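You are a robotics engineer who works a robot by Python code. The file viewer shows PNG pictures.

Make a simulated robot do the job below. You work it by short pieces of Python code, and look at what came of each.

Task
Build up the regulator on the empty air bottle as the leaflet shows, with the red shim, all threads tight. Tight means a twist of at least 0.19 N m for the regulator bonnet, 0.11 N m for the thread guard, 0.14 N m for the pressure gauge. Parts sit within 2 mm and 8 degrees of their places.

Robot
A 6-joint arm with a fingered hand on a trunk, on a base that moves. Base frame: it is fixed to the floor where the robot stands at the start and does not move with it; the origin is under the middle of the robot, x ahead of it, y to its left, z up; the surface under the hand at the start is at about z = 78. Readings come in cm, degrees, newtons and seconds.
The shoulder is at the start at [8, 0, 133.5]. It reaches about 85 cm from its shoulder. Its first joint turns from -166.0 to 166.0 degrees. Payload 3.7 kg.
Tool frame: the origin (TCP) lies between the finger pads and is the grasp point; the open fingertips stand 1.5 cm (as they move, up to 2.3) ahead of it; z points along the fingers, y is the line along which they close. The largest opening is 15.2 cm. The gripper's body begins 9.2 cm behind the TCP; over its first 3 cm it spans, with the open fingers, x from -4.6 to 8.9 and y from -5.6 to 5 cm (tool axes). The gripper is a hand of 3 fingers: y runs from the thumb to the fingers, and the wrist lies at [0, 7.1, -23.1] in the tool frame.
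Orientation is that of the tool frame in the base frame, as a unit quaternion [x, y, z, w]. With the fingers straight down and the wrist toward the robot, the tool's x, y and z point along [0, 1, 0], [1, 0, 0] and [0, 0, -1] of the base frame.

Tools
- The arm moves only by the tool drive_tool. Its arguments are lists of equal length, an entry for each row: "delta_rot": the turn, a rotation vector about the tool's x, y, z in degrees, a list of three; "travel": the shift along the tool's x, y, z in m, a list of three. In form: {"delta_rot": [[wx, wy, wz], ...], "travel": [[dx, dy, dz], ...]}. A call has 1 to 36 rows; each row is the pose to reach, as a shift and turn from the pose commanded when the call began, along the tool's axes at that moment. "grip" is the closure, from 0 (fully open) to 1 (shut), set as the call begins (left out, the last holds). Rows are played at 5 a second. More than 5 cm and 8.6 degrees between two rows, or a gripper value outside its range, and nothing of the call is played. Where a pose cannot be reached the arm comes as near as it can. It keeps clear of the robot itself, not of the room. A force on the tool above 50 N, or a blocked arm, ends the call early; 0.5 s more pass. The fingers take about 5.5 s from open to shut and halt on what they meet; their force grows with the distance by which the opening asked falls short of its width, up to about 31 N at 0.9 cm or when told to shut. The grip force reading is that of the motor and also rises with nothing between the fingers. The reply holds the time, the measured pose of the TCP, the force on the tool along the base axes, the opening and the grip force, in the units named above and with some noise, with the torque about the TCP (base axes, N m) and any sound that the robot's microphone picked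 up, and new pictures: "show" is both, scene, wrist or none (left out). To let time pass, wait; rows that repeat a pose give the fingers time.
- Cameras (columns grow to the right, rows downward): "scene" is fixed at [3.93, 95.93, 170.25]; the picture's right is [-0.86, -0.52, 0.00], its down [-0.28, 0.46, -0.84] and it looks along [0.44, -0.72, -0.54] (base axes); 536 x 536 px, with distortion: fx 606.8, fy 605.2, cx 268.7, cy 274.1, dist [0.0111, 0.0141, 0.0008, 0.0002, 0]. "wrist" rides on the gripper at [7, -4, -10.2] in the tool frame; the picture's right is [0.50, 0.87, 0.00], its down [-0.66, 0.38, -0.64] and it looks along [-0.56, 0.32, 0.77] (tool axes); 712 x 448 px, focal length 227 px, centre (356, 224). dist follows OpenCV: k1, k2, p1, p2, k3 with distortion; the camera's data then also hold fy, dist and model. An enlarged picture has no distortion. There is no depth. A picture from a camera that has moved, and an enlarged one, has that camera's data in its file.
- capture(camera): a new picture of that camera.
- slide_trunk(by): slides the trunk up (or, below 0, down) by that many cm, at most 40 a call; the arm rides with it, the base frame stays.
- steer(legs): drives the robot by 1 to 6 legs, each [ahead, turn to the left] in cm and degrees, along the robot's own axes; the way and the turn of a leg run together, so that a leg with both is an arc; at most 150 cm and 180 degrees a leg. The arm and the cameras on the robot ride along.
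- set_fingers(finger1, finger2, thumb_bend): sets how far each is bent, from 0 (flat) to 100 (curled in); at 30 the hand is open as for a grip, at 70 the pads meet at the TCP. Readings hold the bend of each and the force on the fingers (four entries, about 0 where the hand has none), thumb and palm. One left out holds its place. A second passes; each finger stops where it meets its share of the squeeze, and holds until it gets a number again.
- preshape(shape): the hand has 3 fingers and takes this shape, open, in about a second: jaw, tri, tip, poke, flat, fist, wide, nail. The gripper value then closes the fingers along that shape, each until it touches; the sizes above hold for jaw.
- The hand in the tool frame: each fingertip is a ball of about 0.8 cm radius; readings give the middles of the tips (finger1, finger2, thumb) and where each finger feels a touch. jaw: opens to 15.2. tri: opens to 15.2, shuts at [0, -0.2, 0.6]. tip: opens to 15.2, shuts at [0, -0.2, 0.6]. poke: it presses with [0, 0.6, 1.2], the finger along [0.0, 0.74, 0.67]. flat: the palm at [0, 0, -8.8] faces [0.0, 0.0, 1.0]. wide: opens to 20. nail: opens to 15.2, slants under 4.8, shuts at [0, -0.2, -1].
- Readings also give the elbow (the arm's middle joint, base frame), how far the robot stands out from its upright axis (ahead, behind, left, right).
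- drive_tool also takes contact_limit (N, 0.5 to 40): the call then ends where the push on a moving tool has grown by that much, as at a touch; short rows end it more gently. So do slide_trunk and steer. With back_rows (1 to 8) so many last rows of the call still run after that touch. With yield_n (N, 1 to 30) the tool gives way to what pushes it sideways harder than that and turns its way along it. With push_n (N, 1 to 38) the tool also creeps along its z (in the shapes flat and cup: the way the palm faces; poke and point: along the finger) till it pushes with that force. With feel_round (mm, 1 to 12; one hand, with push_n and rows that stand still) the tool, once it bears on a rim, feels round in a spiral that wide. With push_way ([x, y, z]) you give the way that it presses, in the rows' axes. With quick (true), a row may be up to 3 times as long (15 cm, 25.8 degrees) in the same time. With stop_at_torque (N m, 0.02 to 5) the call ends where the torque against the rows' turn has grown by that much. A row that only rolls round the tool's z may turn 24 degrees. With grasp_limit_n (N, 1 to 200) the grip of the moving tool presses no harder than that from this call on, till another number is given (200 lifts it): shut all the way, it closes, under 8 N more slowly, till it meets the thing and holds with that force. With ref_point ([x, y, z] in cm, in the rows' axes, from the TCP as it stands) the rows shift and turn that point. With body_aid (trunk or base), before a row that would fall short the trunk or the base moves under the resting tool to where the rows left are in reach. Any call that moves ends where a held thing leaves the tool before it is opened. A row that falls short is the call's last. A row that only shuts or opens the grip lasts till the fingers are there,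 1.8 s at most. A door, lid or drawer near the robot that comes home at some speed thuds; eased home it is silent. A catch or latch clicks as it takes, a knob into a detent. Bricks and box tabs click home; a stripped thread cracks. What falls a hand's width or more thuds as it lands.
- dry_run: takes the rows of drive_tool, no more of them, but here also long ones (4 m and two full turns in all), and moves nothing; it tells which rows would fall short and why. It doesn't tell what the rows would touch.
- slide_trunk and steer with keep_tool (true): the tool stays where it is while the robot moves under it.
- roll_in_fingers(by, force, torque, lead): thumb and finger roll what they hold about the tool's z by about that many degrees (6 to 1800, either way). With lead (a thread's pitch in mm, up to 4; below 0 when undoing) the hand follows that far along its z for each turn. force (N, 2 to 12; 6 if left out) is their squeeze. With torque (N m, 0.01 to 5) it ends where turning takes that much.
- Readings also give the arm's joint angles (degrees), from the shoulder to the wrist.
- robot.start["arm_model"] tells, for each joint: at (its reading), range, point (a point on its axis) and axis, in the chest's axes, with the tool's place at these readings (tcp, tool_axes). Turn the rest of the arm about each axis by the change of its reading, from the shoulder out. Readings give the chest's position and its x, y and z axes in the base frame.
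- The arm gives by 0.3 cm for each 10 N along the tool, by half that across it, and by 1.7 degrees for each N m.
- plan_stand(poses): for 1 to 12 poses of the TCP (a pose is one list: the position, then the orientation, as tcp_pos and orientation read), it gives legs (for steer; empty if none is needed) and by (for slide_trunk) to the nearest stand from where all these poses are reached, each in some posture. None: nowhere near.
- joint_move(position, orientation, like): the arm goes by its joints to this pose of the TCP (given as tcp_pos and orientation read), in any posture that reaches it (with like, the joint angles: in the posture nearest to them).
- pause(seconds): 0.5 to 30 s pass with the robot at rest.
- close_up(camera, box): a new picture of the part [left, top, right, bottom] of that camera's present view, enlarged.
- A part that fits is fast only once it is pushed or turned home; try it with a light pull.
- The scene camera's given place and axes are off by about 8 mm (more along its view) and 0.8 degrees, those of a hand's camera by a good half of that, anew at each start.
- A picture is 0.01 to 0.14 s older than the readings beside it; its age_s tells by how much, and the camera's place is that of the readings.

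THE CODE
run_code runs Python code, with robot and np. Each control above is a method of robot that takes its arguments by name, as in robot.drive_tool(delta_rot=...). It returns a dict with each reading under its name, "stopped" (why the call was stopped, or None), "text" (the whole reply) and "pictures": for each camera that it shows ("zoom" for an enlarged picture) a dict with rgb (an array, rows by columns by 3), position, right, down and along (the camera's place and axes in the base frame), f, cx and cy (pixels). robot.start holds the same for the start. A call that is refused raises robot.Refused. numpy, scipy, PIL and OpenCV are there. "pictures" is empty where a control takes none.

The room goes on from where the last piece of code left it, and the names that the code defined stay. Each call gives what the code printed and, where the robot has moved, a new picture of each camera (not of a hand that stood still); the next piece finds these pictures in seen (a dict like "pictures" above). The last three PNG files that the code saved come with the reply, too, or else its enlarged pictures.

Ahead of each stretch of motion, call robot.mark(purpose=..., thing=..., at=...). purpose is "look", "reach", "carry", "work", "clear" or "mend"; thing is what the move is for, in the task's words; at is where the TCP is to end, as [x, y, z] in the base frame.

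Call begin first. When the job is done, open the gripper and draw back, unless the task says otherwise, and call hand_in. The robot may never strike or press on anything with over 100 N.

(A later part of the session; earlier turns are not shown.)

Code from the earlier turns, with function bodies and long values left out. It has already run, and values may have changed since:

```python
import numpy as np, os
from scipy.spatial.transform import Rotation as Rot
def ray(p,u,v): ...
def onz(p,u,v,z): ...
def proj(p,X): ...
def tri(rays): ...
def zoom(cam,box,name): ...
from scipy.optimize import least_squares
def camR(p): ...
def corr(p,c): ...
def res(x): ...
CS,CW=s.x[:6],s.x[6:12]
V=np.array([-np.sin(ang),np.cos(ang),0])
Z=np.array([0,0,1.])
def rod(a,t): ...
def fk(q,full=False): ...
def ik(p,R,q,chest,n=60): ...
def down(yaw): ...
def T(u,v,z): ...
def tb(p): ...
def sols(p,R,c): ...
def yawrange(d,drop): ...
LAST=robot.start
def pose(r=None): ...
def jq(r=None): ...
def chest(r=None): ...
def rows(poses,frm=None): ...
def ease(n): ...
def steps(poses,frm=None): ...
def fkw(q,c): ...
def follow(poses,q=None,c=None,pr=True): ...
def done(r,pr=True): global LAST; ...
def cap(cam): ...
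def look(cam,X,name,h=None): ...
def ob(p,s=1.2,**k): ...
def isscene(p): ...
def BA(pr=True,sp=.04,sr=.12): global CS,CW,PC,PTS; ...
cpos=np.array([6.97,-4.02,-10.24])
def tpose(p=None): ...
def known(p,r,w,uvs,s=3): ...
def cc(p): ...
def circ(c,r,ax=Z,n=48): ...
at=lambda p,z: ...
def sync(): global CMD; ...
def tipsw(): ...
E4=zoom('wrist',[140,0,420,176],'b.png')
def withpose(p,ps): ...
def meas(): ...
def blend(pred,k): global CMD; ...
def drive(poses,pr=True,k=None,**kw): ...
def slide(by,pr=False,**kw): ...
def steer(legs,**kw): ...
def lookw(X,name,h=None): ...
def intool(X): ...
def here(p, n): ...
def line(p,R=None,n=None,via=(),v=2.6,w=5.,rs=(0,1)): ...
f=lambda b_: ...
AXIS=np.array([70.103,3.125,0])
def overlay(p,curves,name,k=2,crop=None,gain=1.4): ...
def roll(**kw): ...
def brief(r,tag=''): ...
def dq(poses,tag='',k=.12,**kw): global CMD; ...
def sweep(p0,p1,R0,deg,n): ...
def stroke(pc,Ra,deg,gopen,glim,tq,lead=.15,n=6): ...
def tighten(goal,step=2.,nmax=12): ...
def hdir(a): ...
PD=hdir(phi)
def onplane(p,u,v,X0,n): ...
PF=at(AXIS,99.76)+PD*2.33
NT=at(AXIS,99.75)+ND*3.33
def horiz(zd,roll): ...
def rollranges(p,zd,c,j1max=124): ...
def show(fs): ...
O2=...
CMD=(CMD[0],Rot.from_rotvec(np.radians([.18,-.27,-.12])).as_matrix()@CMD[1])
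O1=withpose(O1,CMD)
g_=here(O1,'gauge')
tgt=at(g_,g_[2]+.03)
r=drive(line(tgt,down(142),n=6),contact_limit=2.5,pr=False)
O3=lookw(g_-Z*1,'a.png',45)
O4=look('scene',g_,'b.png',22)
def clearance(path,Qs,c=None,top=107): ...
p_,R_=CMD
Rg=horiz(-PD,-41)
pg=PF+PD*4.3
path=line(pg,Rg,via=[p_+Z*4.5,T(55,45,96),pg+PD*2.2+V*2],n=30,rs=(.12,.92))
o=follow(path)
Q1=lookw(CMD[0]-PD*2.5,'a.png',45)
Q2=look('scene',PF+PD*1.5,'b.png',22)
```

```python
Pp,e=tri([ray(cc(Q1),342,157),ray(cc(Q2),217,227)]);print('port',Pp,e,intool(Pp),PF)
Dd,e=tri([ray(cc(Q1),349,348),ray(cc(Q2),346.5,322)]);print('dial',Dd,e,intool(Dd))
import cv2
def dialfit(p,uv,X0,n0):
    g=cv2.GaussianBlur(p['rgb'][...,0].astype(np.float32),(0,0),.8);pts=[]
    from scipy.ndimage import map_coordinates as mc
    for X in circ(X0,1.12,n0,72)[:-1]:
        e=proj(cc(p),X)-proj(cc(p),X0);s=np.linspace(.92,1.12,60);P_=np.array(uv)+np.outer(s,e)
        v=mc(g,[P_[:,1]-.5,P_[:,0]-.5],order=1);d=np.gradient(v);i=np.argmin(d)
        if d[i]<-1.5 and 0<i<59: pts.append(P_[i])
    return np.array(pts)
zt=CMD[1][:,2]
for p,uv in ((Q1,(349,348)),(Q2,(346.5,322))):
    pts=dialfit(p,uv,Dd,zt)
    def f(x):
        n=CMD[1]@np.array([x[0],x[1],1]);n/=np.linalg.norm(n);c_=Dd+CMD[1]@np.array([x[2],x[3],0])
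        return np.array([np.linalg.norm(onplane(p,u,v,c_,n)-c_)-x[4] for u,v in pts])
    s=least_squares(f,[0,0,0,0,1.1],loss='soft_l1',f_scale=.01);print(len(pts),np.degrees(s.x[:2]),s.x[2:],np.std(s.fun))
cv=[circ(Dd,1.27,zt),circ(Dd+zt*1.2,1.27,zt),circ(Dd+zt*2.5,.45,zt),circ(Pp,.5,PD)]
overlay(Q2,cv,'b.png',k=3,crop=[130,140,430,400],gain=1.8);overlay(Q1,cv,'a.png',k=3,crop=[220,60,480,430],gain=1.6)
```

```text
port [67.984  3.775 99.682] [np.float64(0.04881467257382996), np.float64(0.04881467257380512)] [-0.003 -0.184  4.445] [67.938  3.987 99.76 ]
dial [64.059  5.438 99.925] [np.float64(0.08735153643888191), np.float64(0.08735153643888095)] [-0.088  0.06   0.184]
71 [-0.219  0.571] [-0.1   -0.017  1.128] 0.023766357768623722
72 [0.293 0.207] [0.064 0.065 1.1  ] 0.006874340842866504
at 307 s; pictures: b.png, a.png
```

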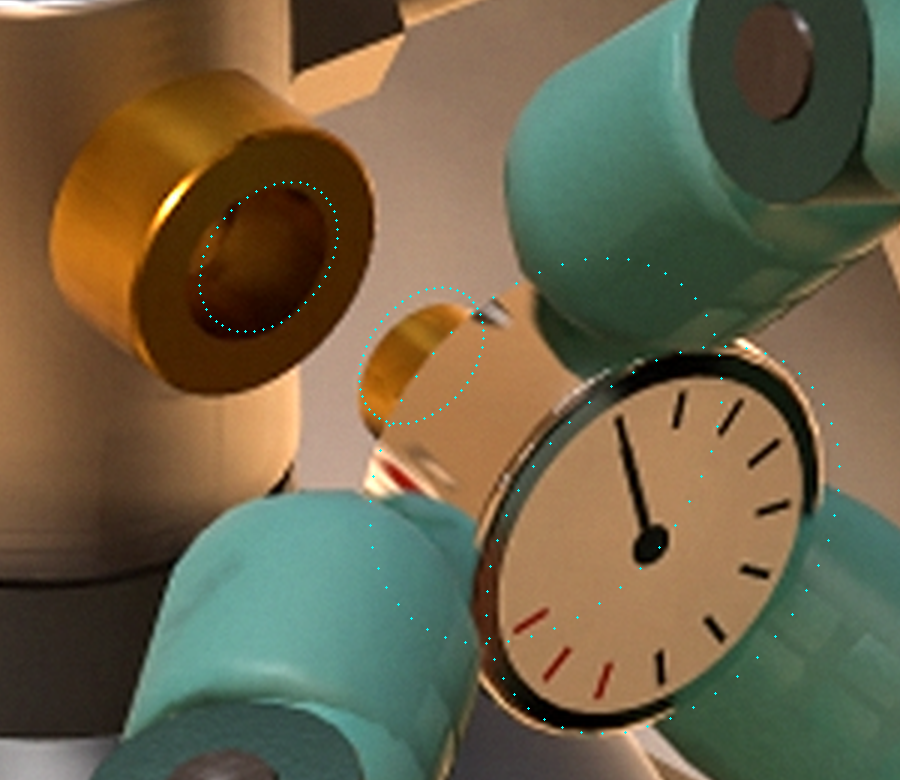

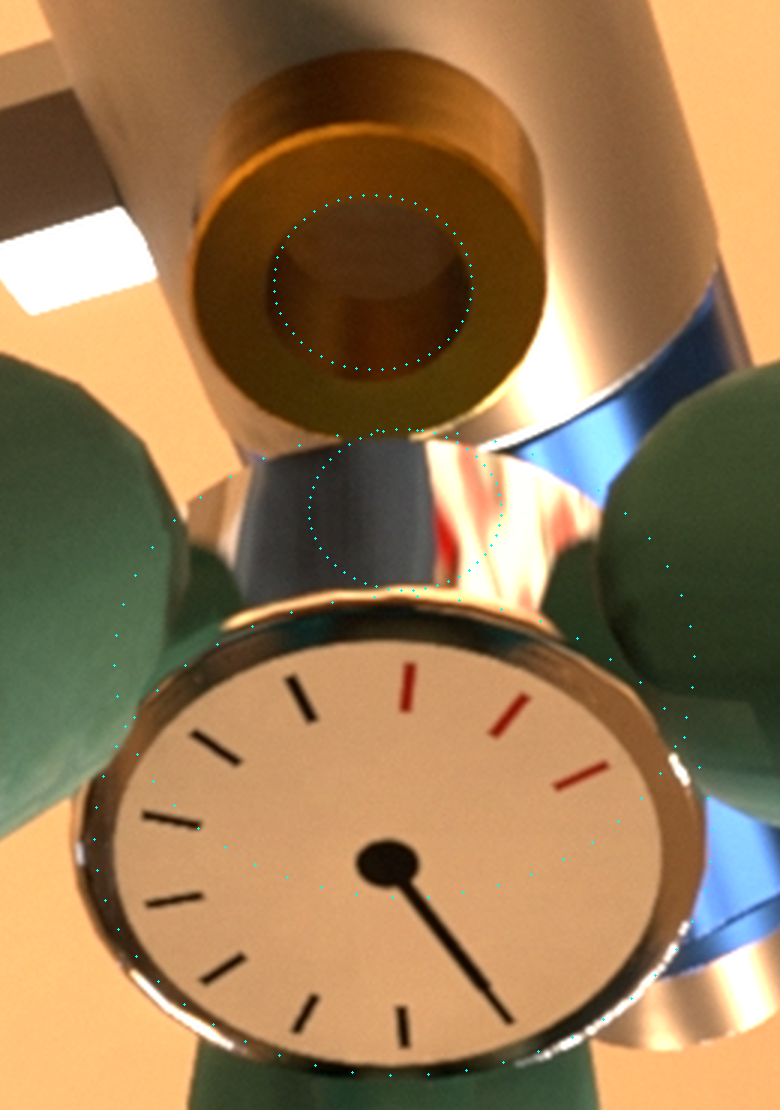

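```python
tp=tpose(O3);X,e=tri([ray(cc(O3),346,262),ray(cc(O4),268,264)]);print(tp[1].T@(X-tp[0]),e)
hz=(tp[1].T@(X-tp[0]))[2]
def solvehand(wobs,sobs,held,hprior,hs):
    # wobs: (pic,uv,world point); held: (wrist pic,uv); sobs: (scene pic,uv,offset in tool from the held point)
    def f(x):
        ps=(CMD[0]+x[:3],Rot.from_rotvec(np.radians(x[3:6])).as_matrix()@CMD[1]);h=x[6:9]
        r=list(x[:3]/.15)+list(x[3:6]/.3)+list((h-hprior)/np.array(hs))
        for p,uv,X,s in wobs: r+=list((proj(cc(withpose(p,ps)),X)-uv)/s)
        r+=list((proj(cc(withpose(held[0],ps)),ps[0]+ps[1]@h)-held[1])/1.5)
        for p,uv,off,s in sobs: r+=list((proj(cc(p),ps[0]+ps[1]@(h+off))-uv)/s)
        return np.array(r)
    s=least_squares(f,np.r_[np.zeros(6),hprior]);print('dx',s.x[:6],'held',s.x[6:],'res',s.fun.round(1))
    return (CMD[0]+s.x[:3],Rot.from_rotvec(np.radians(s.x[3:6])).as_matrix()@CMD[1]),s.x[6:]
print(proj(cc(Q2),PF),proj(cc(Q1),NT))
ps,h=solvehand([(Q1,(343,157.5),PF,1.5),(Q1,(157,139),NT,3)],[(Q2,(346.5,321.5),np.zeros(3),1.2)],(Q1,(349,348)),np.array([0,0,hz]),[.1,.1,.05])
print('port in tool',ps[1].T@(PF-ps[0]),'axis in tool',ps[1].T@-PD)
```

```text
[ 0.003 -0.083 -0.058] [np.float64(0.011451923870967795), np.float64(0.011451923870935861)]
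[215.013 228.058] [174.435 144.364]
dx [ 0.206  0.096  0.19  -0.138 -0.067 -0.002] held [-0.022 -0.048 -0.04 ] res [ 1.4  0.6  1.3 -0.5 -0.2 -0.  -0.2 -0.5  0.4 -0.3 -0.2  0.8  0.8  0.3
 -0.   0.2  0. ]
port in tool [ 0.088 -0.265  4.168] axis in tool [ 0.001 -0.001  1.   ]
at 307 s; pictures: none, as the robot has not moved
```

```python
CMD=ps;Rg=horiz(-PD,-41)
p_=CMD[0]+CMD[1]@np.array([.1,-.23,0]);PG0=p_.copy()
path=[(p_-PD*d,Rg) for d in (.3,.7,1.05,1.3,1.5,1.7,1.9,2.1,2.3,2.45)]
drive(path,contact_limit=3)
print('advance',(CMD[0]-PG0)@-PD,'TCP to face',(CMD[0]-PF)@PD)
Q3=lookw(CMD[0]-PD*2,'a.png',45);Q4=look('scene',PF+PD*1.,'b.png',18)
```

```text
t: 309.4
tcp_pos: [65.98, 4.57, 99.62]
orientation: [0.407, 0.578, 0.166, 0.687]
force: [-1.0, -0.7, 0.3]
ft_torque: [0.01, -0.02, 0.01]
width: 2.16
grip_force: 10.3
shape: tip
bend: [65.0, 65.0, 64.0]
finger forces: [10.0, 9.5, 0.1, 0.0, 8.8, 0.0]
fingertips: [[1.62, 0.86, 0.59], [-1.63, 0.86, 0.61], [-0.02, -1.93, 0.62]]
touch: [[1.11, 0.58, 0.62], [-0.87, 0.75, 0.57], [0.13, -1.35, 0.62]]
joint angles: [48.2, -17.4, 0.0, 117.7, -57.3, -78.2, 22.1]
elbow: [21.31, 8.81, 103.82]
joints allow a turn about the tool's z of: [180.0, -150.0]
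robot x, y, heading: [25.17, 3.54, 67.8]
chest position: [24.86, 3.51, 137.43]
stopped in row 10: the force on the tool changed by as much as was asked; the commanded pose now lies on the row's line, as far along as the tool got
est [65.995  4.586 99.645] innov [-0.358 -0.065 -0.127] [-0.244  0.092  0.216]
stopped stopped in row 10: the force on the tool changed by as much as was asked; the commanded pose now lies on the row's line, as far along as the tool got
advance 2.1413897110276334 TCP to face 2.0269273657539415
at 309 s; pictures: scene, wrist, a.png, b.png
```

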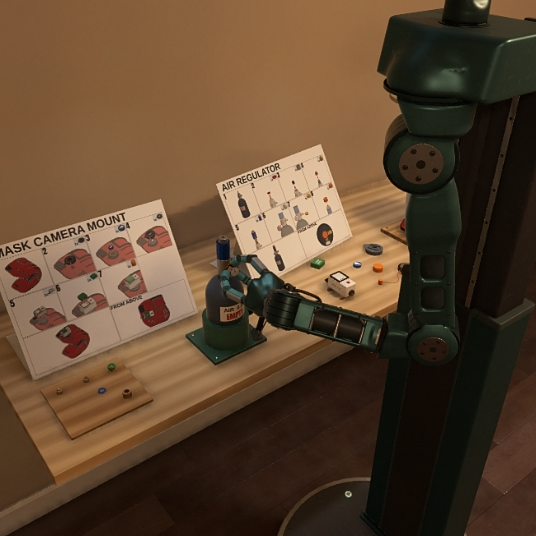

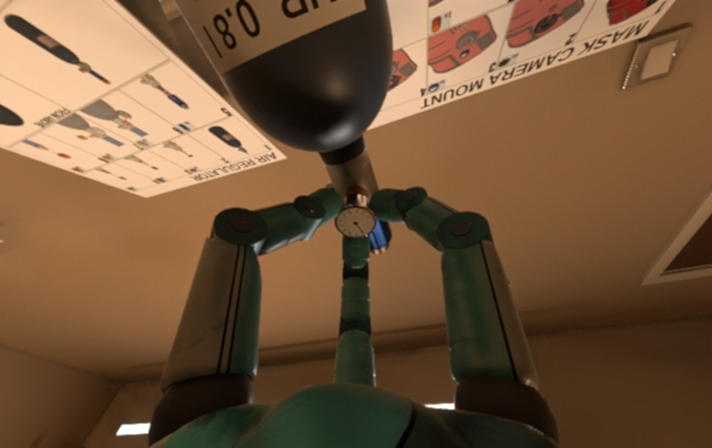

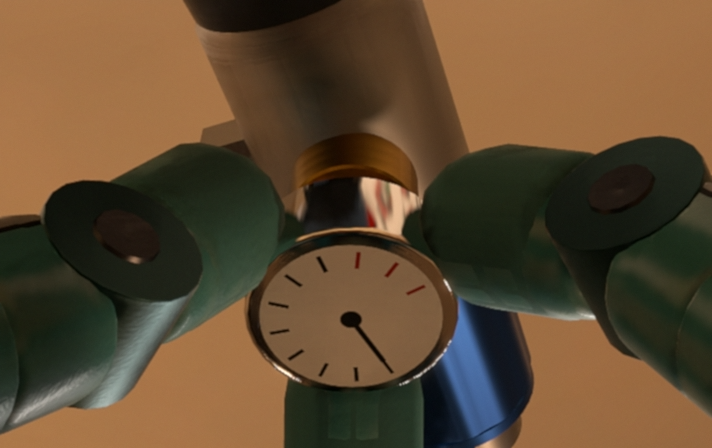

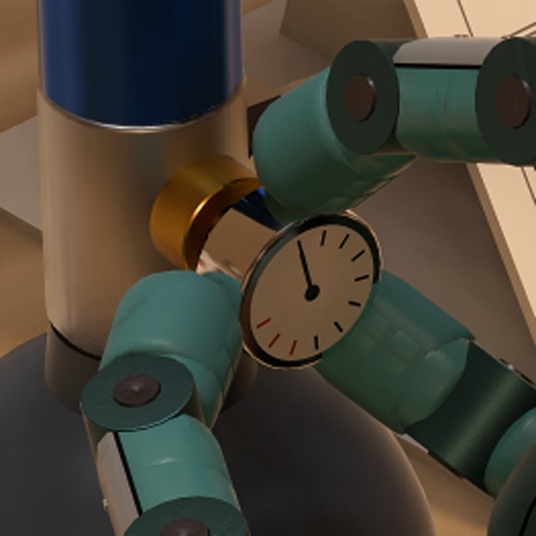

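```python
def dialdist(p,uv):
    X,e=tri([ray(cc(p),uv[0]-2*p['f']/Q2['f'],uv[1]+1*p['f']/Q2['f']),(PF,PD)]);return round((X-PF)@PD,3),round(2*e[0],3)
print(dialdist(Q4,(312,292)),dialdist(Q2,(346.5,321.5)))
D0=ps[0]+ps[1]@h;zt=ps[1][:,2]
overlay(Q2,[circ(D0,1.25,zt),circ(D0+zt*1.2,1.25,zt),circ(D0+zt*2.0,.45,zt),circ(D0+zt*2.4,.45,zt)],'b.png',k=5,crop=[230,220,420,400],gain=1.8)
sw=sweep(CMD[0],CMD[0],CMD[1],120,12);o=follow(sw);print(np.c_[o.round(0),clearance(sw,o).round(1)]);print(robot.dry_run(**rows(sw,CMD))['text'])
sw=sweep(CMD[0],CMD[0],CMD[1],-80,8);o=follow(sw);print(np.c_[o.round(0),clearance(sw,o).round(1)]);print(robot.dry_run(**rows(sw,CMD))['text'])
```

```text
(np.float64(1.98), np.float64(0.005)) (np.float64(3.975), np.float64(0.073))
jmin [ 49.6 -25.4 114.  -53.7 -75.9  -0.4   0. ] jmax [ 84.9 -18.  124.7  79.1 -35.2  33.5   0. ] end [ 84.9 -25.1 114.   79.1 -35.4  -0.4   0. ]
[[ 50.  -18.  119.  -54.  -76.   24.    0.   -0.2  11.7]
 [ 52.  -19.  120.  -48.  -73.   27.    0.   -0.2  12.2]
 [ 54.  -20.  122.  -41.  -68.   30.    0.   -0.2  13. ]
 [ 58.  -21.  124.  -32.  -63.   32.    0.   -0.2  14.2]
 [ 63.  -22.  125.  -20.  -56.   34.    0.   -0.2  14.3]
 [ 68.  -24.  125.   -7.  -49.   32.    0.   -0.2  14.6]
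 [ 73.  -25.  124.    9.  -43.   28.    0.   -0.2  15.2]
 [ 77.  -25.  122.   27.  -39.   22.    0.   -0.2  15.5]
 [ 81.  -25.  120.   44.  -36.   14.    0.   -0.2  15.5]
 [ 83.  -25.  117.   60.  -35.    8.    0.   -0.2  15.5]
 [ 84.  -25.  115.   72.  -35.    3.    0.   -0.2  15.5]
 [ 85.  -25.  114.   79.  -35.   -0.    0.   -0.2  15.5]]
every row is in reach
fingertips at the last pose, as now bent (base frame): [[66.3, 4.0, 101.4], [66.1, 3.4, 98.2], [67.2, 6.2, 99.3]]
jmin [  43.6  -16.9   95.1 -111.   -85.8  -12.9    0. ] jmax [ 47.4 -13.9 116.  -61.2 -79.5  19.9   0. ] end [  45.6  -14.1   95.1 -111.   -83.1  -12.9    0. ]
[[  47.   -17.   116.   -61.   -79.    20.     0.    -0.2   11.2]
 [  46.   -16.   113.   -68.   -82.    16.     0.    -0.2   11. ]
 [  45.   -15.   110.   -76.   -84.    11.     0.    -0.2   11.1]
 [  44.   -15.   106.   -84.   -85.     5.     0.    -0.2   11.5]
 [  44.   -14.   102.   -93.   -86.    -1.     0.    -0.2   12.4]
 [  44.   -14.    99.  -101.   -85.    -6.     0.    -0.2   13.5]
 [  45.   -14.    96.  -107.   -84.   -11.     0.    -0.2   12.5]
 [  46.   -14.    95.  -111.   -83.   -13.     0.    -0.2   11.9]]
every row is in reach
fingertips at the last pose, as now bent (base frame): [[66.5, 4.4, 97.8], [67.2, 6.0, 100.5], [66.0, 3.0, 100.6]]
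at 309 s; pictures: scene, wrist, b.png
```

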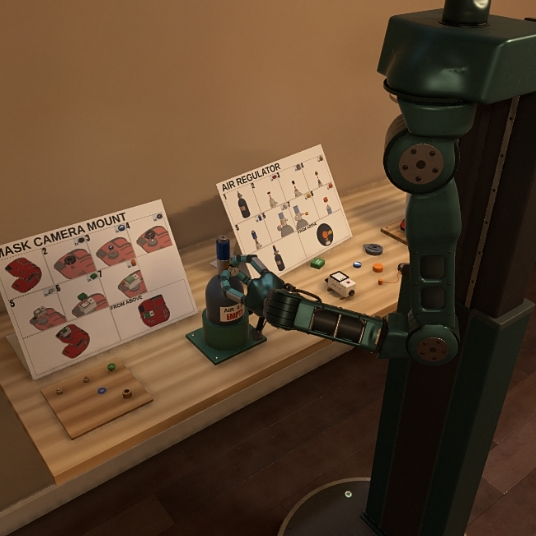

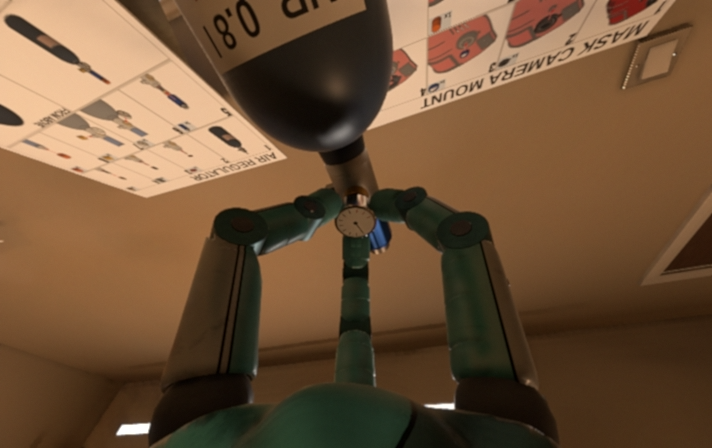

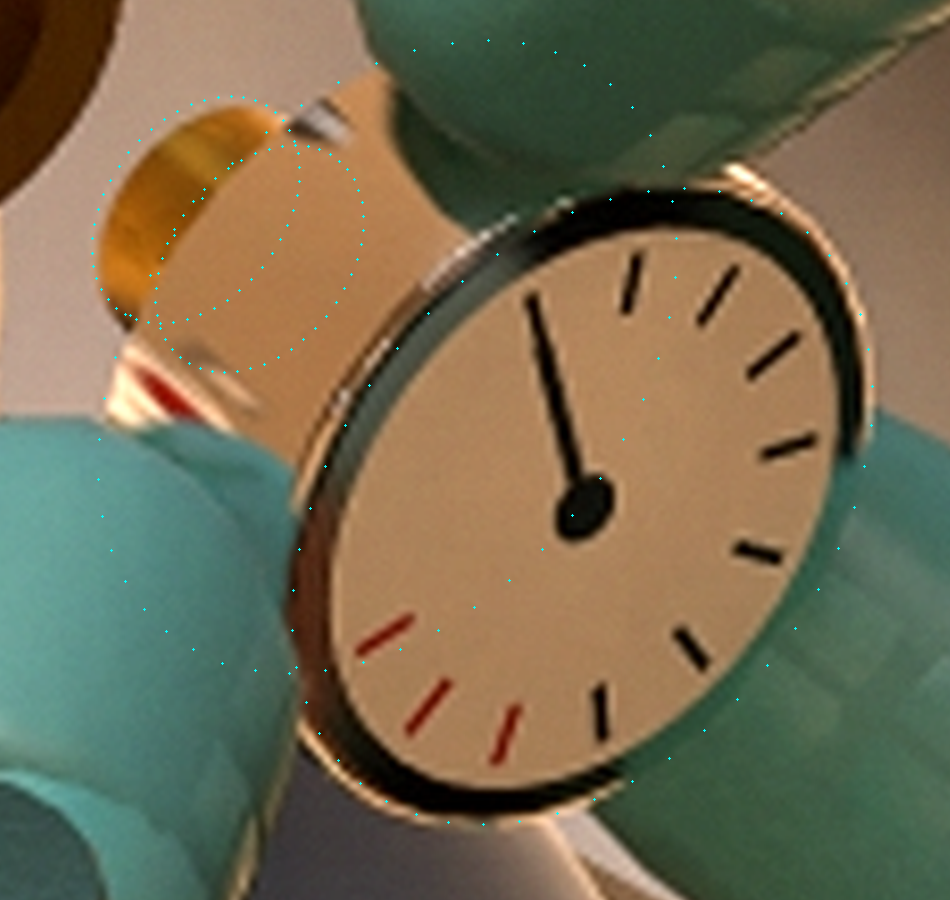

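```python
robot.mark(purpose='work',thing='pressure gauge',at=(PF+PD*1.55).tolist())
CMD=(CMD[0],Rot.from_rotvec(np.radians([-.12,.05,.1])).as_matrix()@Rg)
for i in range(2):
    r=dq(sweep(CMD[0],CMD[0]-PD*.04,CMD[1],65,9),'turn',stop_at_torque=.1,k=0);print(CMD[1].T@np.array(r['force']),pose()[0]-CMD[0])
    if r['stopped'] or np.linalg.norm(r['force'])>7: break
else:
    r=dq([(CMD[0]+PD*.12,CMD[1])]*3,'pull',k=0);print(CMD[1].T@np.array(r['mean force']))
Q5=lookw(CMD[0]-PD*2,'a.png',45);Q6=look('scene',PF+PD*1.,'b.png',18)
```

```text
turn t 311.8 F [-2.2, -1.7, 0.0] T [-0.01, 0.01, -0.01] w 2.18 ff [9.3, 9.8, 8.7] |  []
[-2.186  0.967 -1.42 ] [-0.042 -0.041 -0.035]
turn t 314.1 F [-2.4, -0.1, -3.9] T [-0.01, 0.03, 0.05] w 2.21 ff [8.9, 10.6, 8.4] |  []
[-3.919  0.899 -2.195] [0.021 0.024 0.025]
pull t 315.2 F [-1.27, -2.07, -4.46] T [-0.01, 0.02, 0.04] w 2.21 ff [8.8, 10.8, 7.8] |  []
[-4.506  2.304 -0.419]
at 315 s; pictures: scene, wrist, a.png, b.png
```

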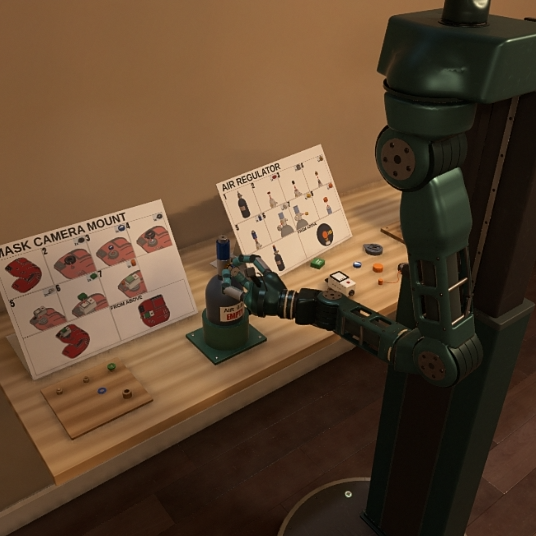

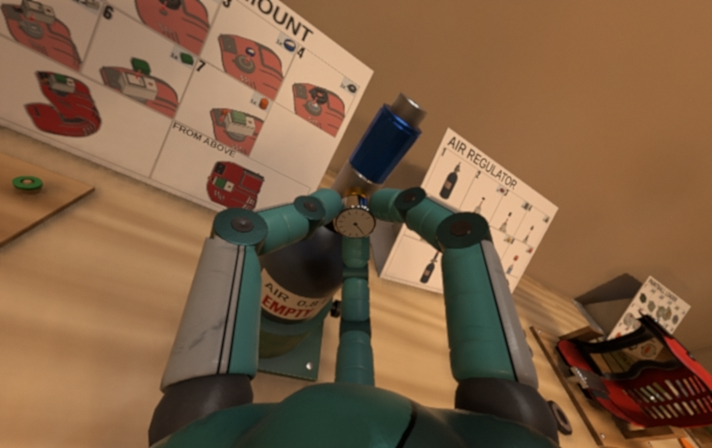

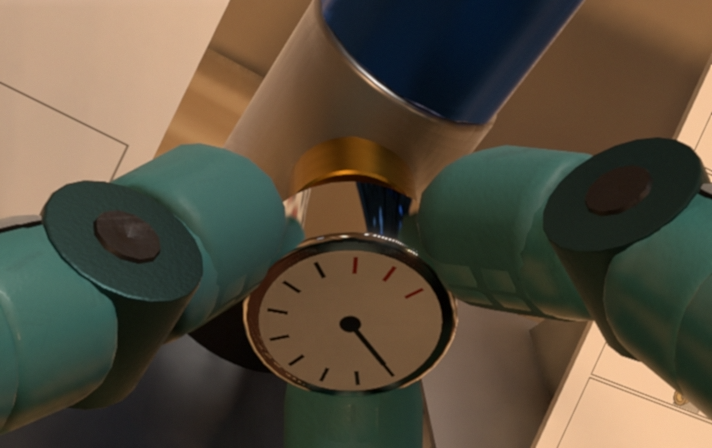

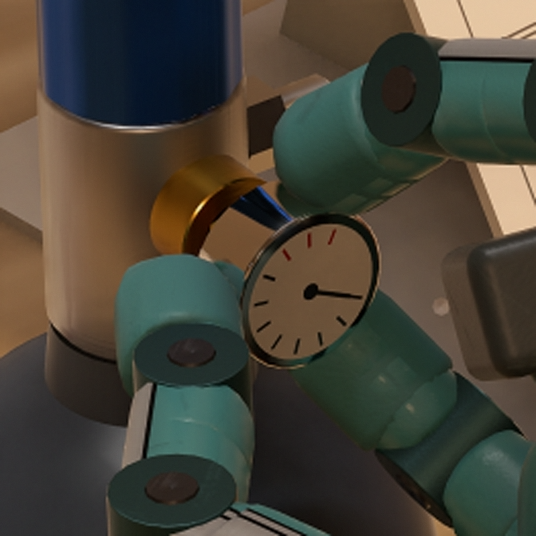

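```python
F=np.array(LAST['mean force']);Fl=F-PD*(F@PD)
r=dq([(CMD[0]+PD*.17+Fl*.02,CMD[1])]*3,'pull',k=0);print(CMD[1].T@np.array(r['mean force']))
Q6=look('scene',PF+PD*1.,'b.png',18)
def dotc(p,uv,r=13):
    g=p['rgb'][...,0].astype(np.float32);g=cv2.GaussianBlur(g,(0,0),4);u,v=int(uv[0]),int(uv[1]);w=g[v-r:v+r+1,u-r:u+r+1];j,i=np.unravel_index(w.argmin(),w.shape);u,v=u-r+i,v-r+j
    du=(g[v,u-1]-g[v,u+1])/(2*(g[v,u-1]+g[v,u+1]-2*g[v,u]));dv=(g[v-1,u]-g[v+1,u])/(2*(g[v-1,u]+g[v+1,u]-2*g[v,u]));return np.array([u+du+.5,v+dv+.5])
for p in (Q4,Q6): d=dotc(p,(311,291));print(d,dialdist(p,d))
print(CMD[0],(CMD[0]-PF)@PD)
```

```text
pull t 316.3 F [2.24, -2.87, -2.96] T [-0.01, 0.02, -0.03] w 2.22 ff [9.3, 10.0, 7.9] |  []
[-2.996  1.785  3.139]
[312.128 292.128] (np.float64(1.984), np.float64(0.005))
[311.736 291.686] (np.float64(1.972), np.float64(0.003))
[65.782  4.619 99.555] 2.236927365753941
at 316 s; pictures: scene, wrist, b.png
```

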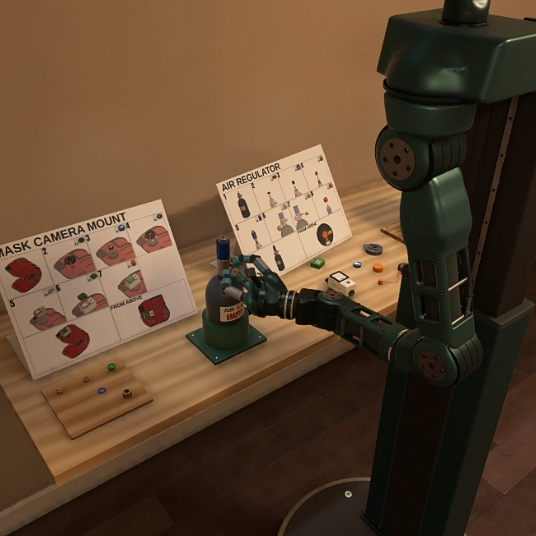

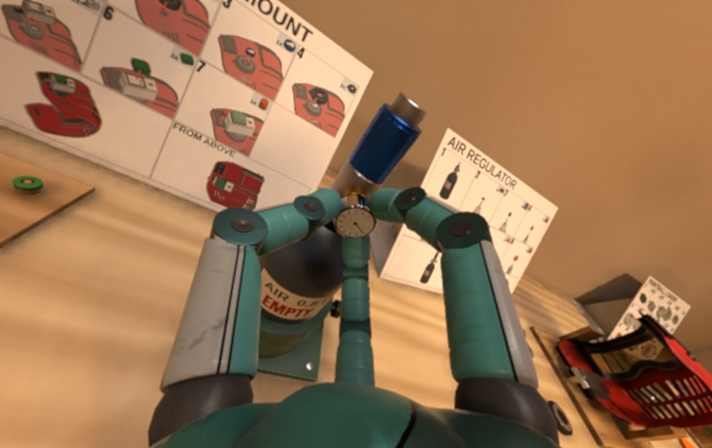

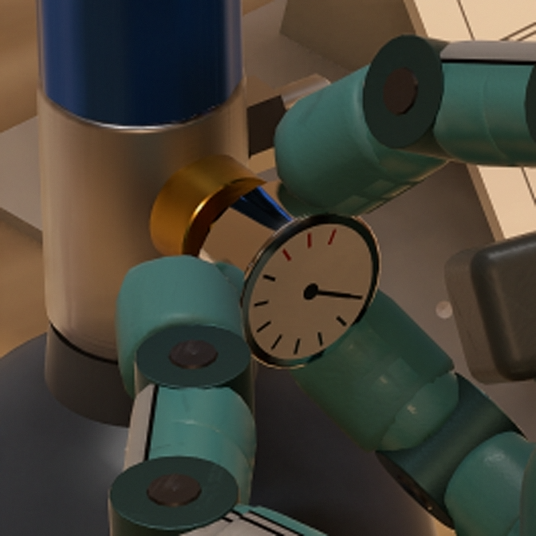

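```python
pc=np.array([65.99,4.55,99.63])-PD*.02
def gstroke(deg=150,n=13):
    global pc
    r=stroke(pc.copy(),horiz(-PD,-86),deg,.785,7,.09,lead=.11,n=n);pc=pc-PD*.11*deg/360
    p=look('scene',PF+PD*1.,'b.png',18);d=dotc(p,proj(cc(p),pc+Z*.1));print('   dial',d,dialdist(p,d),CMD[1].T@np.array(r['force']),'twist',np.array(r['ft_torque'])@PD);return r
for i in range(2):
    r=gstroke()
    if r['stopped']: break
Q5=lookw(CMD[0]-PD*2,'a.png',45)
```

```text
back t 321.2 F [0.1, -0.5, -0.1] T [0.02, 0.02, -0.03] w 3.26 ff [0.0, 0.1, 0.0] |  []
shut t 322.3 F [-0.14, -0.31, 0.1] T [0.0, -0.01, 0.01] w 2.28 ff [4.7, 3.8, 5.0] |  []
turn t 325.4 F [0.0, 0.4, -1.1] T [-0.02, 0.04, 0.01] w 2.23 ff [4.5, 4.5, 5.2] |  []
   dial [309.263 290.869] (np.float64(1.922), np.float64(0.016)) [-0.826 -0.816 -0.148] twist 0.03337252172163428
back t 329.6 F [0.2, 0.0, 0.4] T [-0.02, -0.04, 0.02] w 3.13 ff [0.1, 0.0, 0.1] |  []
shut t 330.7 F [-0.29, -0.35, 0.07] T [0.01, 0.0, 0.01] w 2.1 ff [6.2, 5.9, 7.1] |  []
turn t 333.7 F [3.4, 3.2, -0.6] T [0.01, 0.02, 0.04] w 2.07 ff [5.8, 6.0, 8.5] |  []
   dial [308.227 289.37 ] (np.float64(1.887), np.float64(0.008)) [ 1.315 -4.065  1.976] twist -0.0018963905698639824
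at 334 s; pictures: scene, wrist, b.png, a.png
```

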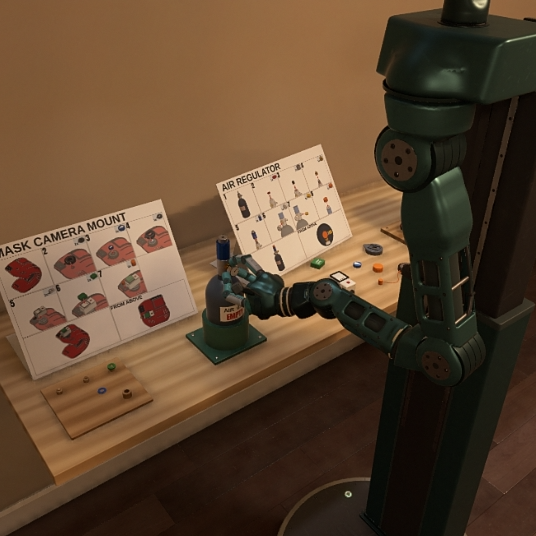

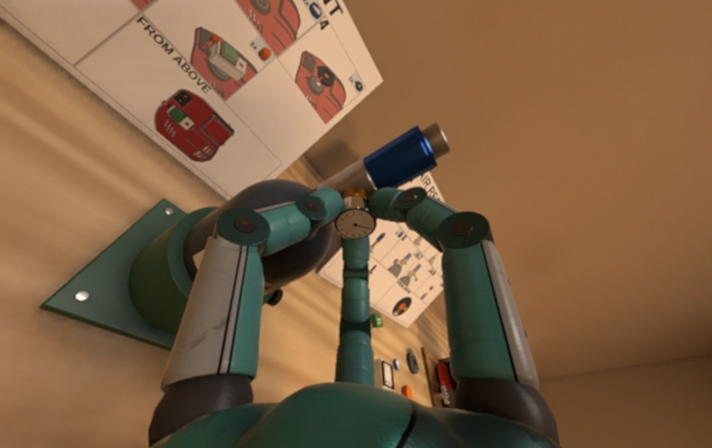

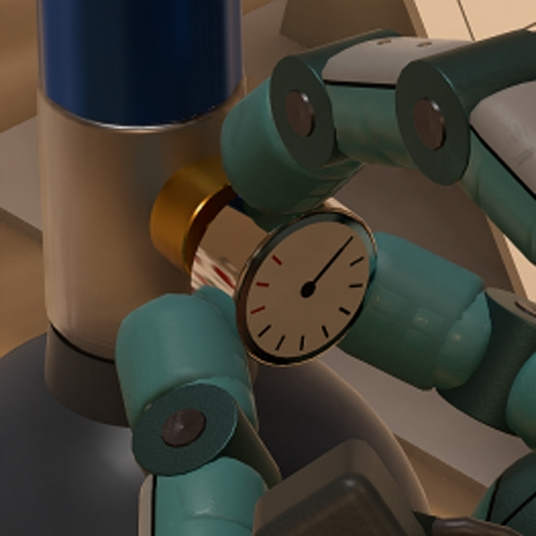

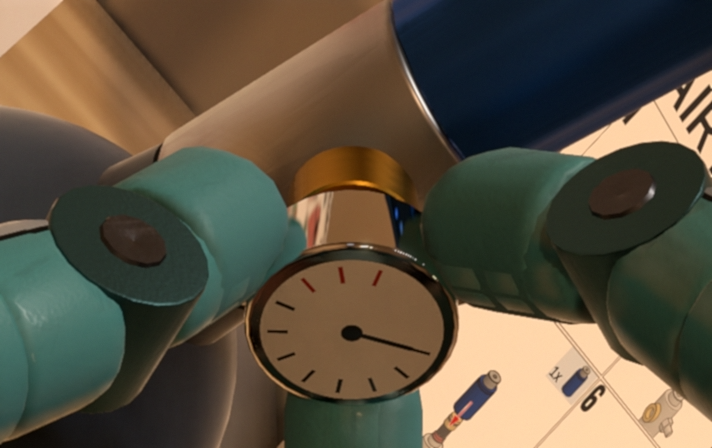

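```python
pc=pc+np.array([.02,.03,0])
for i in range(8):
    r=gstroke(n=13 if i<3 else 16)
    if r['stopped'] or np.array(r['ft_torque'])@PD>.09 or np.linalg.norm(r['force'])>9: break
Q5=lookw(CMD[0]-PD*2,'a.png',45)
```

```text
back t 338.0 F [-0.6, -1.0, -0.8] T [0.0, 0.03, 0.01] w 3.19 ff [0.0, 0.0, 0.0] |  []
shut t 339.0 F [-0.14, -0.44, 0.21] T [0.03, 0.0, 0.0] w 2.06 ff [6.5, 6.3, 6.0] |  []
turn t 342.0 F [0.0, -0.8, -0.3] T [-0.02, 0.0, 0.02] w 1.98 ff [6.3, 7.0, 6.7] |  []
   dial [306.485 288.864] (np.float64(1.852), np.float64(0.017)) [-0.595  0.537  0.296] twist 0.018582651430681125
back t 346.3 F [-0.4, 0.5, 0.1] T [-0.01, -0.03, 0.01] w 3.25 ff [0.0, 0.1, 0.0] |  []
shut t 347.3 F [-0.23, -0.08, -0.14] T [-0.02, 0.0, 0.0] w 2.11 ff [3.3, 4.1, 3.6] |  []
turn t 350.4 F [1.6, -0.8, 0.6] T [-0.02, 0.03, 0.0] w 2.07 ff [4.1, 5.3, 5.3] |  []
   dial [305.208 286.827] (np.float64(1.807), np.float64(0.005)) [0.473 0.399 1.782] twist 0.029675054148895996
back t 354.5 F [0.2, -0.4, 0.3] T [0.02, 0.02, -0.04] w 3.25 ff [0.0, 0.0, 0.0] |  []
shut t 355.7 F [-0.28, 0.15, 0.21] T [0.02, -0.02, 0.01] w 2.07 ff [4.8, 3.8, 5.0] |  []
turn t 358.9 F [0.9, 2.3, 0.5] T [-0.01, 0.02, 0.08] w 2.14 ff [6.3, 5.4, 7.2] |  []
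   dial [304.284 286.874] (np.float64(1.792), np.float64(0.014)) [ 1.532 -2.001 -0.014] twist 0.01668626086081714
back t 363.1 F [0.9, -0.1, 0.2] T [0.01, 0.02, 0.0] w 3.13 ff [0.0, 0.0, 0.0] |  []
shut t 364.4 F [-0.15, 0.01, 0.09] T [-0.01, -0.03, -0.03] w 2.17 ff [4.2, 3.3, 4.7] |  []
turn t 368.1 F [-1.0, 2.4, -0.3] T [-0.03, 0.01, 0.0] w 2.28 ff [5.4, 4.2, 6.3] |  []
   dial [301.504 285.524] (np.float64(1.731), np.float64(0.023)) [ 0.546 -1.803 -1.817] twist 0.03157144471875997
back t 372.3 F [0.6, -0.4, 0.2] T [0.01, 0.01, 0.02] w 3.21 ff [0.1, 0.0, 0.0] |  []
shut t 373.5 F [0.03, -0.32, -0.08] T [0.01, -0.01, -0.01] w 2.21 ff [4.8, 3.9, 5.0] |  []
turn t 375.5 F [0.1, 0.5, 0.1] T [0.09, -0.08, 0.02] w 2.18 ff [7.0, 5.9, 6.7] | stopped in row 8: the torque grew by the amount asked; the commanded pose is now the measured one []
   dial [301.405 284.303] (np.float64(1.714), np.float64(0.01)) [ 0.384  0.338 -0.092] twist -0.11320167201997139
at 376 s; pictures: scene, wrist, b.png, a.png
```

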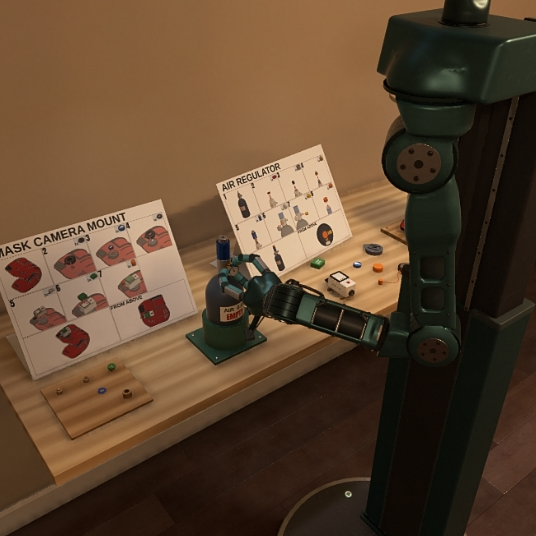

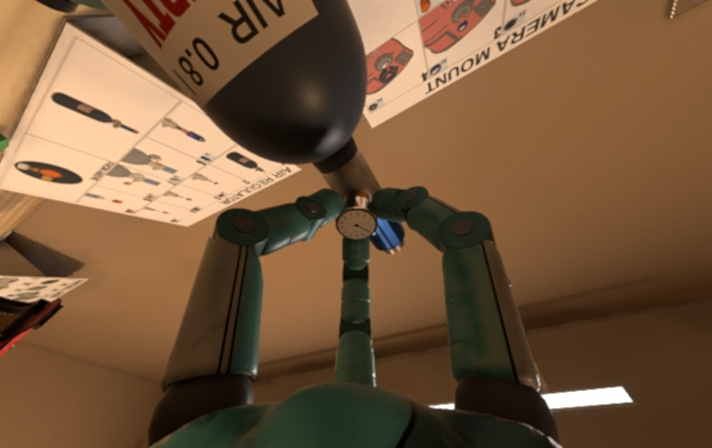

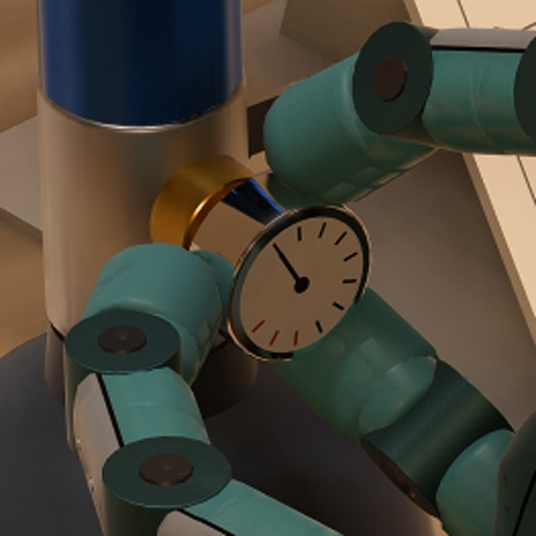

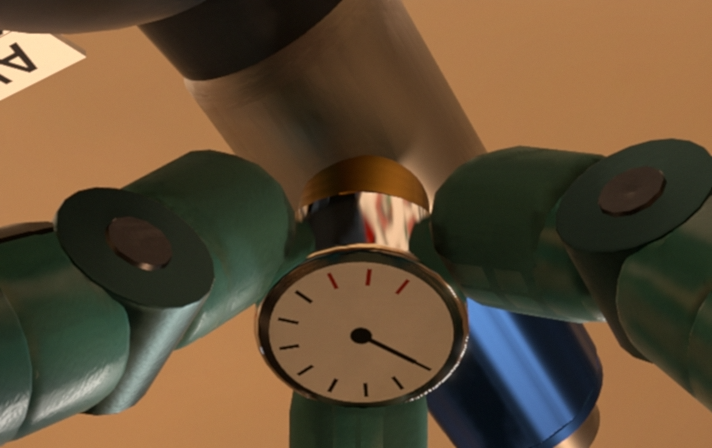

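```python
CMD=((meas()[0]+CMD[0])/2,CMD[1])
dq([(CMD[0],CMD[1]@rod(Z,np.radians(a))) for a in (1,2,3)],'firm',grip=1.0,grasp_limit_n=16,k=0)
tighten(.19,nmax=10)
Q5=lookw(CMD[0]-PD*2,'a.png',45);Q6=look('scene',PF+PD*1.,'b.png',18);d=dotc(Q6,(301,284));print(d,dialdist(Q6,d))
```

```text
firm t 376.6 F [0.1, -0.5, 0.0] T [0.0, 0.0, 0.04] w 2.08 ff [10.8, 9.9, 10.6] |  []
twist 0.0
tight 2.0 t 377.5 F [0.6, -0.8, -0.8] T [-0.06, 0.01, 0.0] w 2.12 ff [14.0, 12.7, 13.5] |  []
twist 0.059
tight 2.0 t 378.4 F [1.0, -0.3, 1.1] T [-0.16, 0.05, 0.03] w 2.17 ff [16.0, 14.0, 14.8] |  []
twist 0.167
tight 1.2 t 379.3 F [0.2, 0.4, 0.7] T [-0.13, 0.08, 0.05] w 2.17 ff [16.1, 14.1, 14.7] |  []
twist 0.15
tight 1.2 t 380.2 F [0.2, -0.2, 0.2] T [-0.19, 0.05, 0.02] w 2.12 ff [16.4, 14.2, 14.9] |  []
twist 0.195
[301.381 284.184] (np.float64(1.712), np.float64(0.008))
at 380 s; pictures: scene, wrist, a.png, b.png
```

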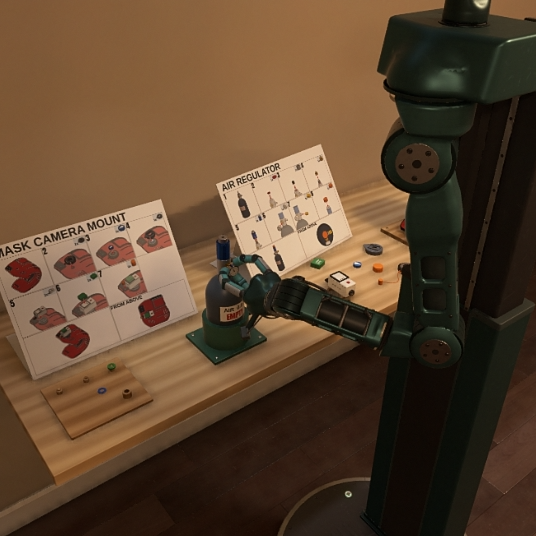

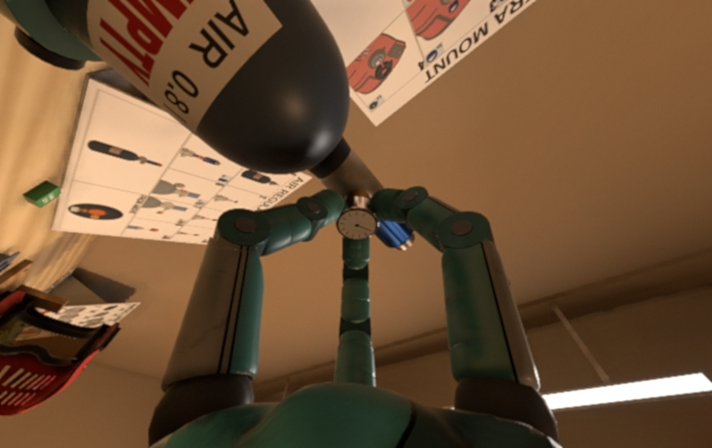

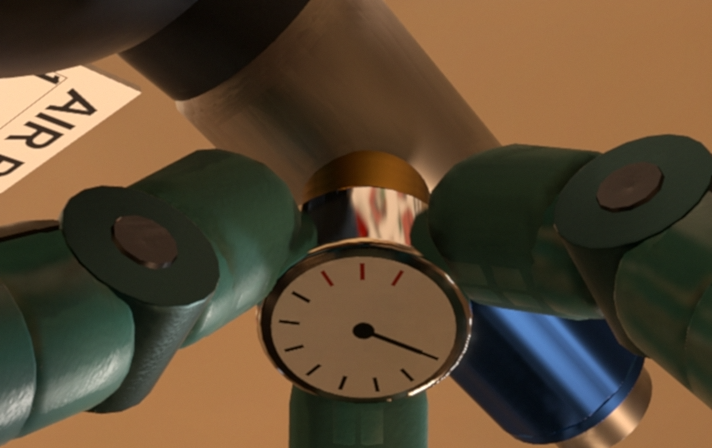

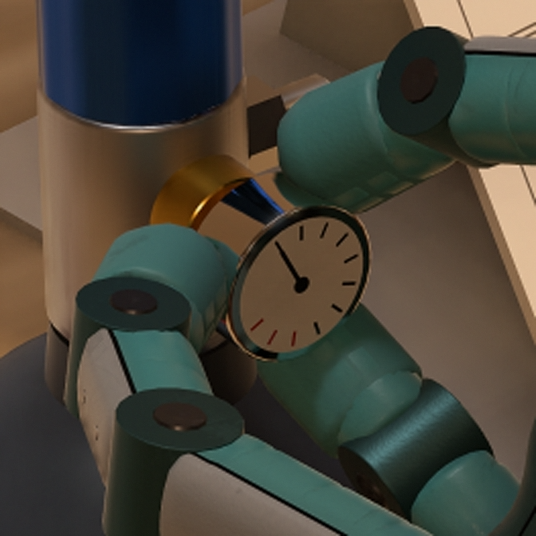

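```python
r=dq([(CMD[0],CMD[1]@rod(Z,np.radians(a))) for a in (.4,.8)],'tight',k=0);print('twist',np.array(r['ft_torque'])@PD)
if np.array(r['ft_torque'])@PD>.175:
    robot.mark(purpose='clear',thing='pressure gauge',at=(PF+PD*6.5).tolist())
    p_,R_=CMD
    drive([(p_+PD*d,R_) for d in (0,0,.5,1.8,3.5,4.8)],grip=.79,k=.5,pr=False);brief(LAST)
Q7=lookw(PF+PD*.5,'a.png',40);Q8=look('scene',PF+PD*1.,'b.png',18)
ob(E4,2,yellow=(78,77));BA(sp=.06,sr=.16,pr=False);print(PTS['yellow'],tb(PTS['yellow']),jq())
```

```text
tight t 381.1 F [-0.6, -0.7, 0.2] T [-0.17, 0.07, 0.0] w 2.16 ff [16.0, 14.2, 14.1] |  []
twist 0.18383481016995762
est [62.185  6.07  99.628] innov [ 0.633 -0.345 -0.006] [-0.208  0.368 -0.136]
stopped None
 t 383.3 F [0.4, -0.6, -0.4] T [0.03, 0.01, 0.05] w 3.18 ff [0.1, 0.0, 0.0] |  ["out of reach, approached as far as the arm can: row 6 (row 6: the arm would meet the robot's body; short by 0.7 cm and 0.0 degrees)"]
[ 86.252 -16.199  80.012] [86.04  17.291 80.012] [ 45.1 -24.7 125.4 -46.1 -74.3  37.2]
at 383 s; pictures: scene, wrist, a.png, b.png
```

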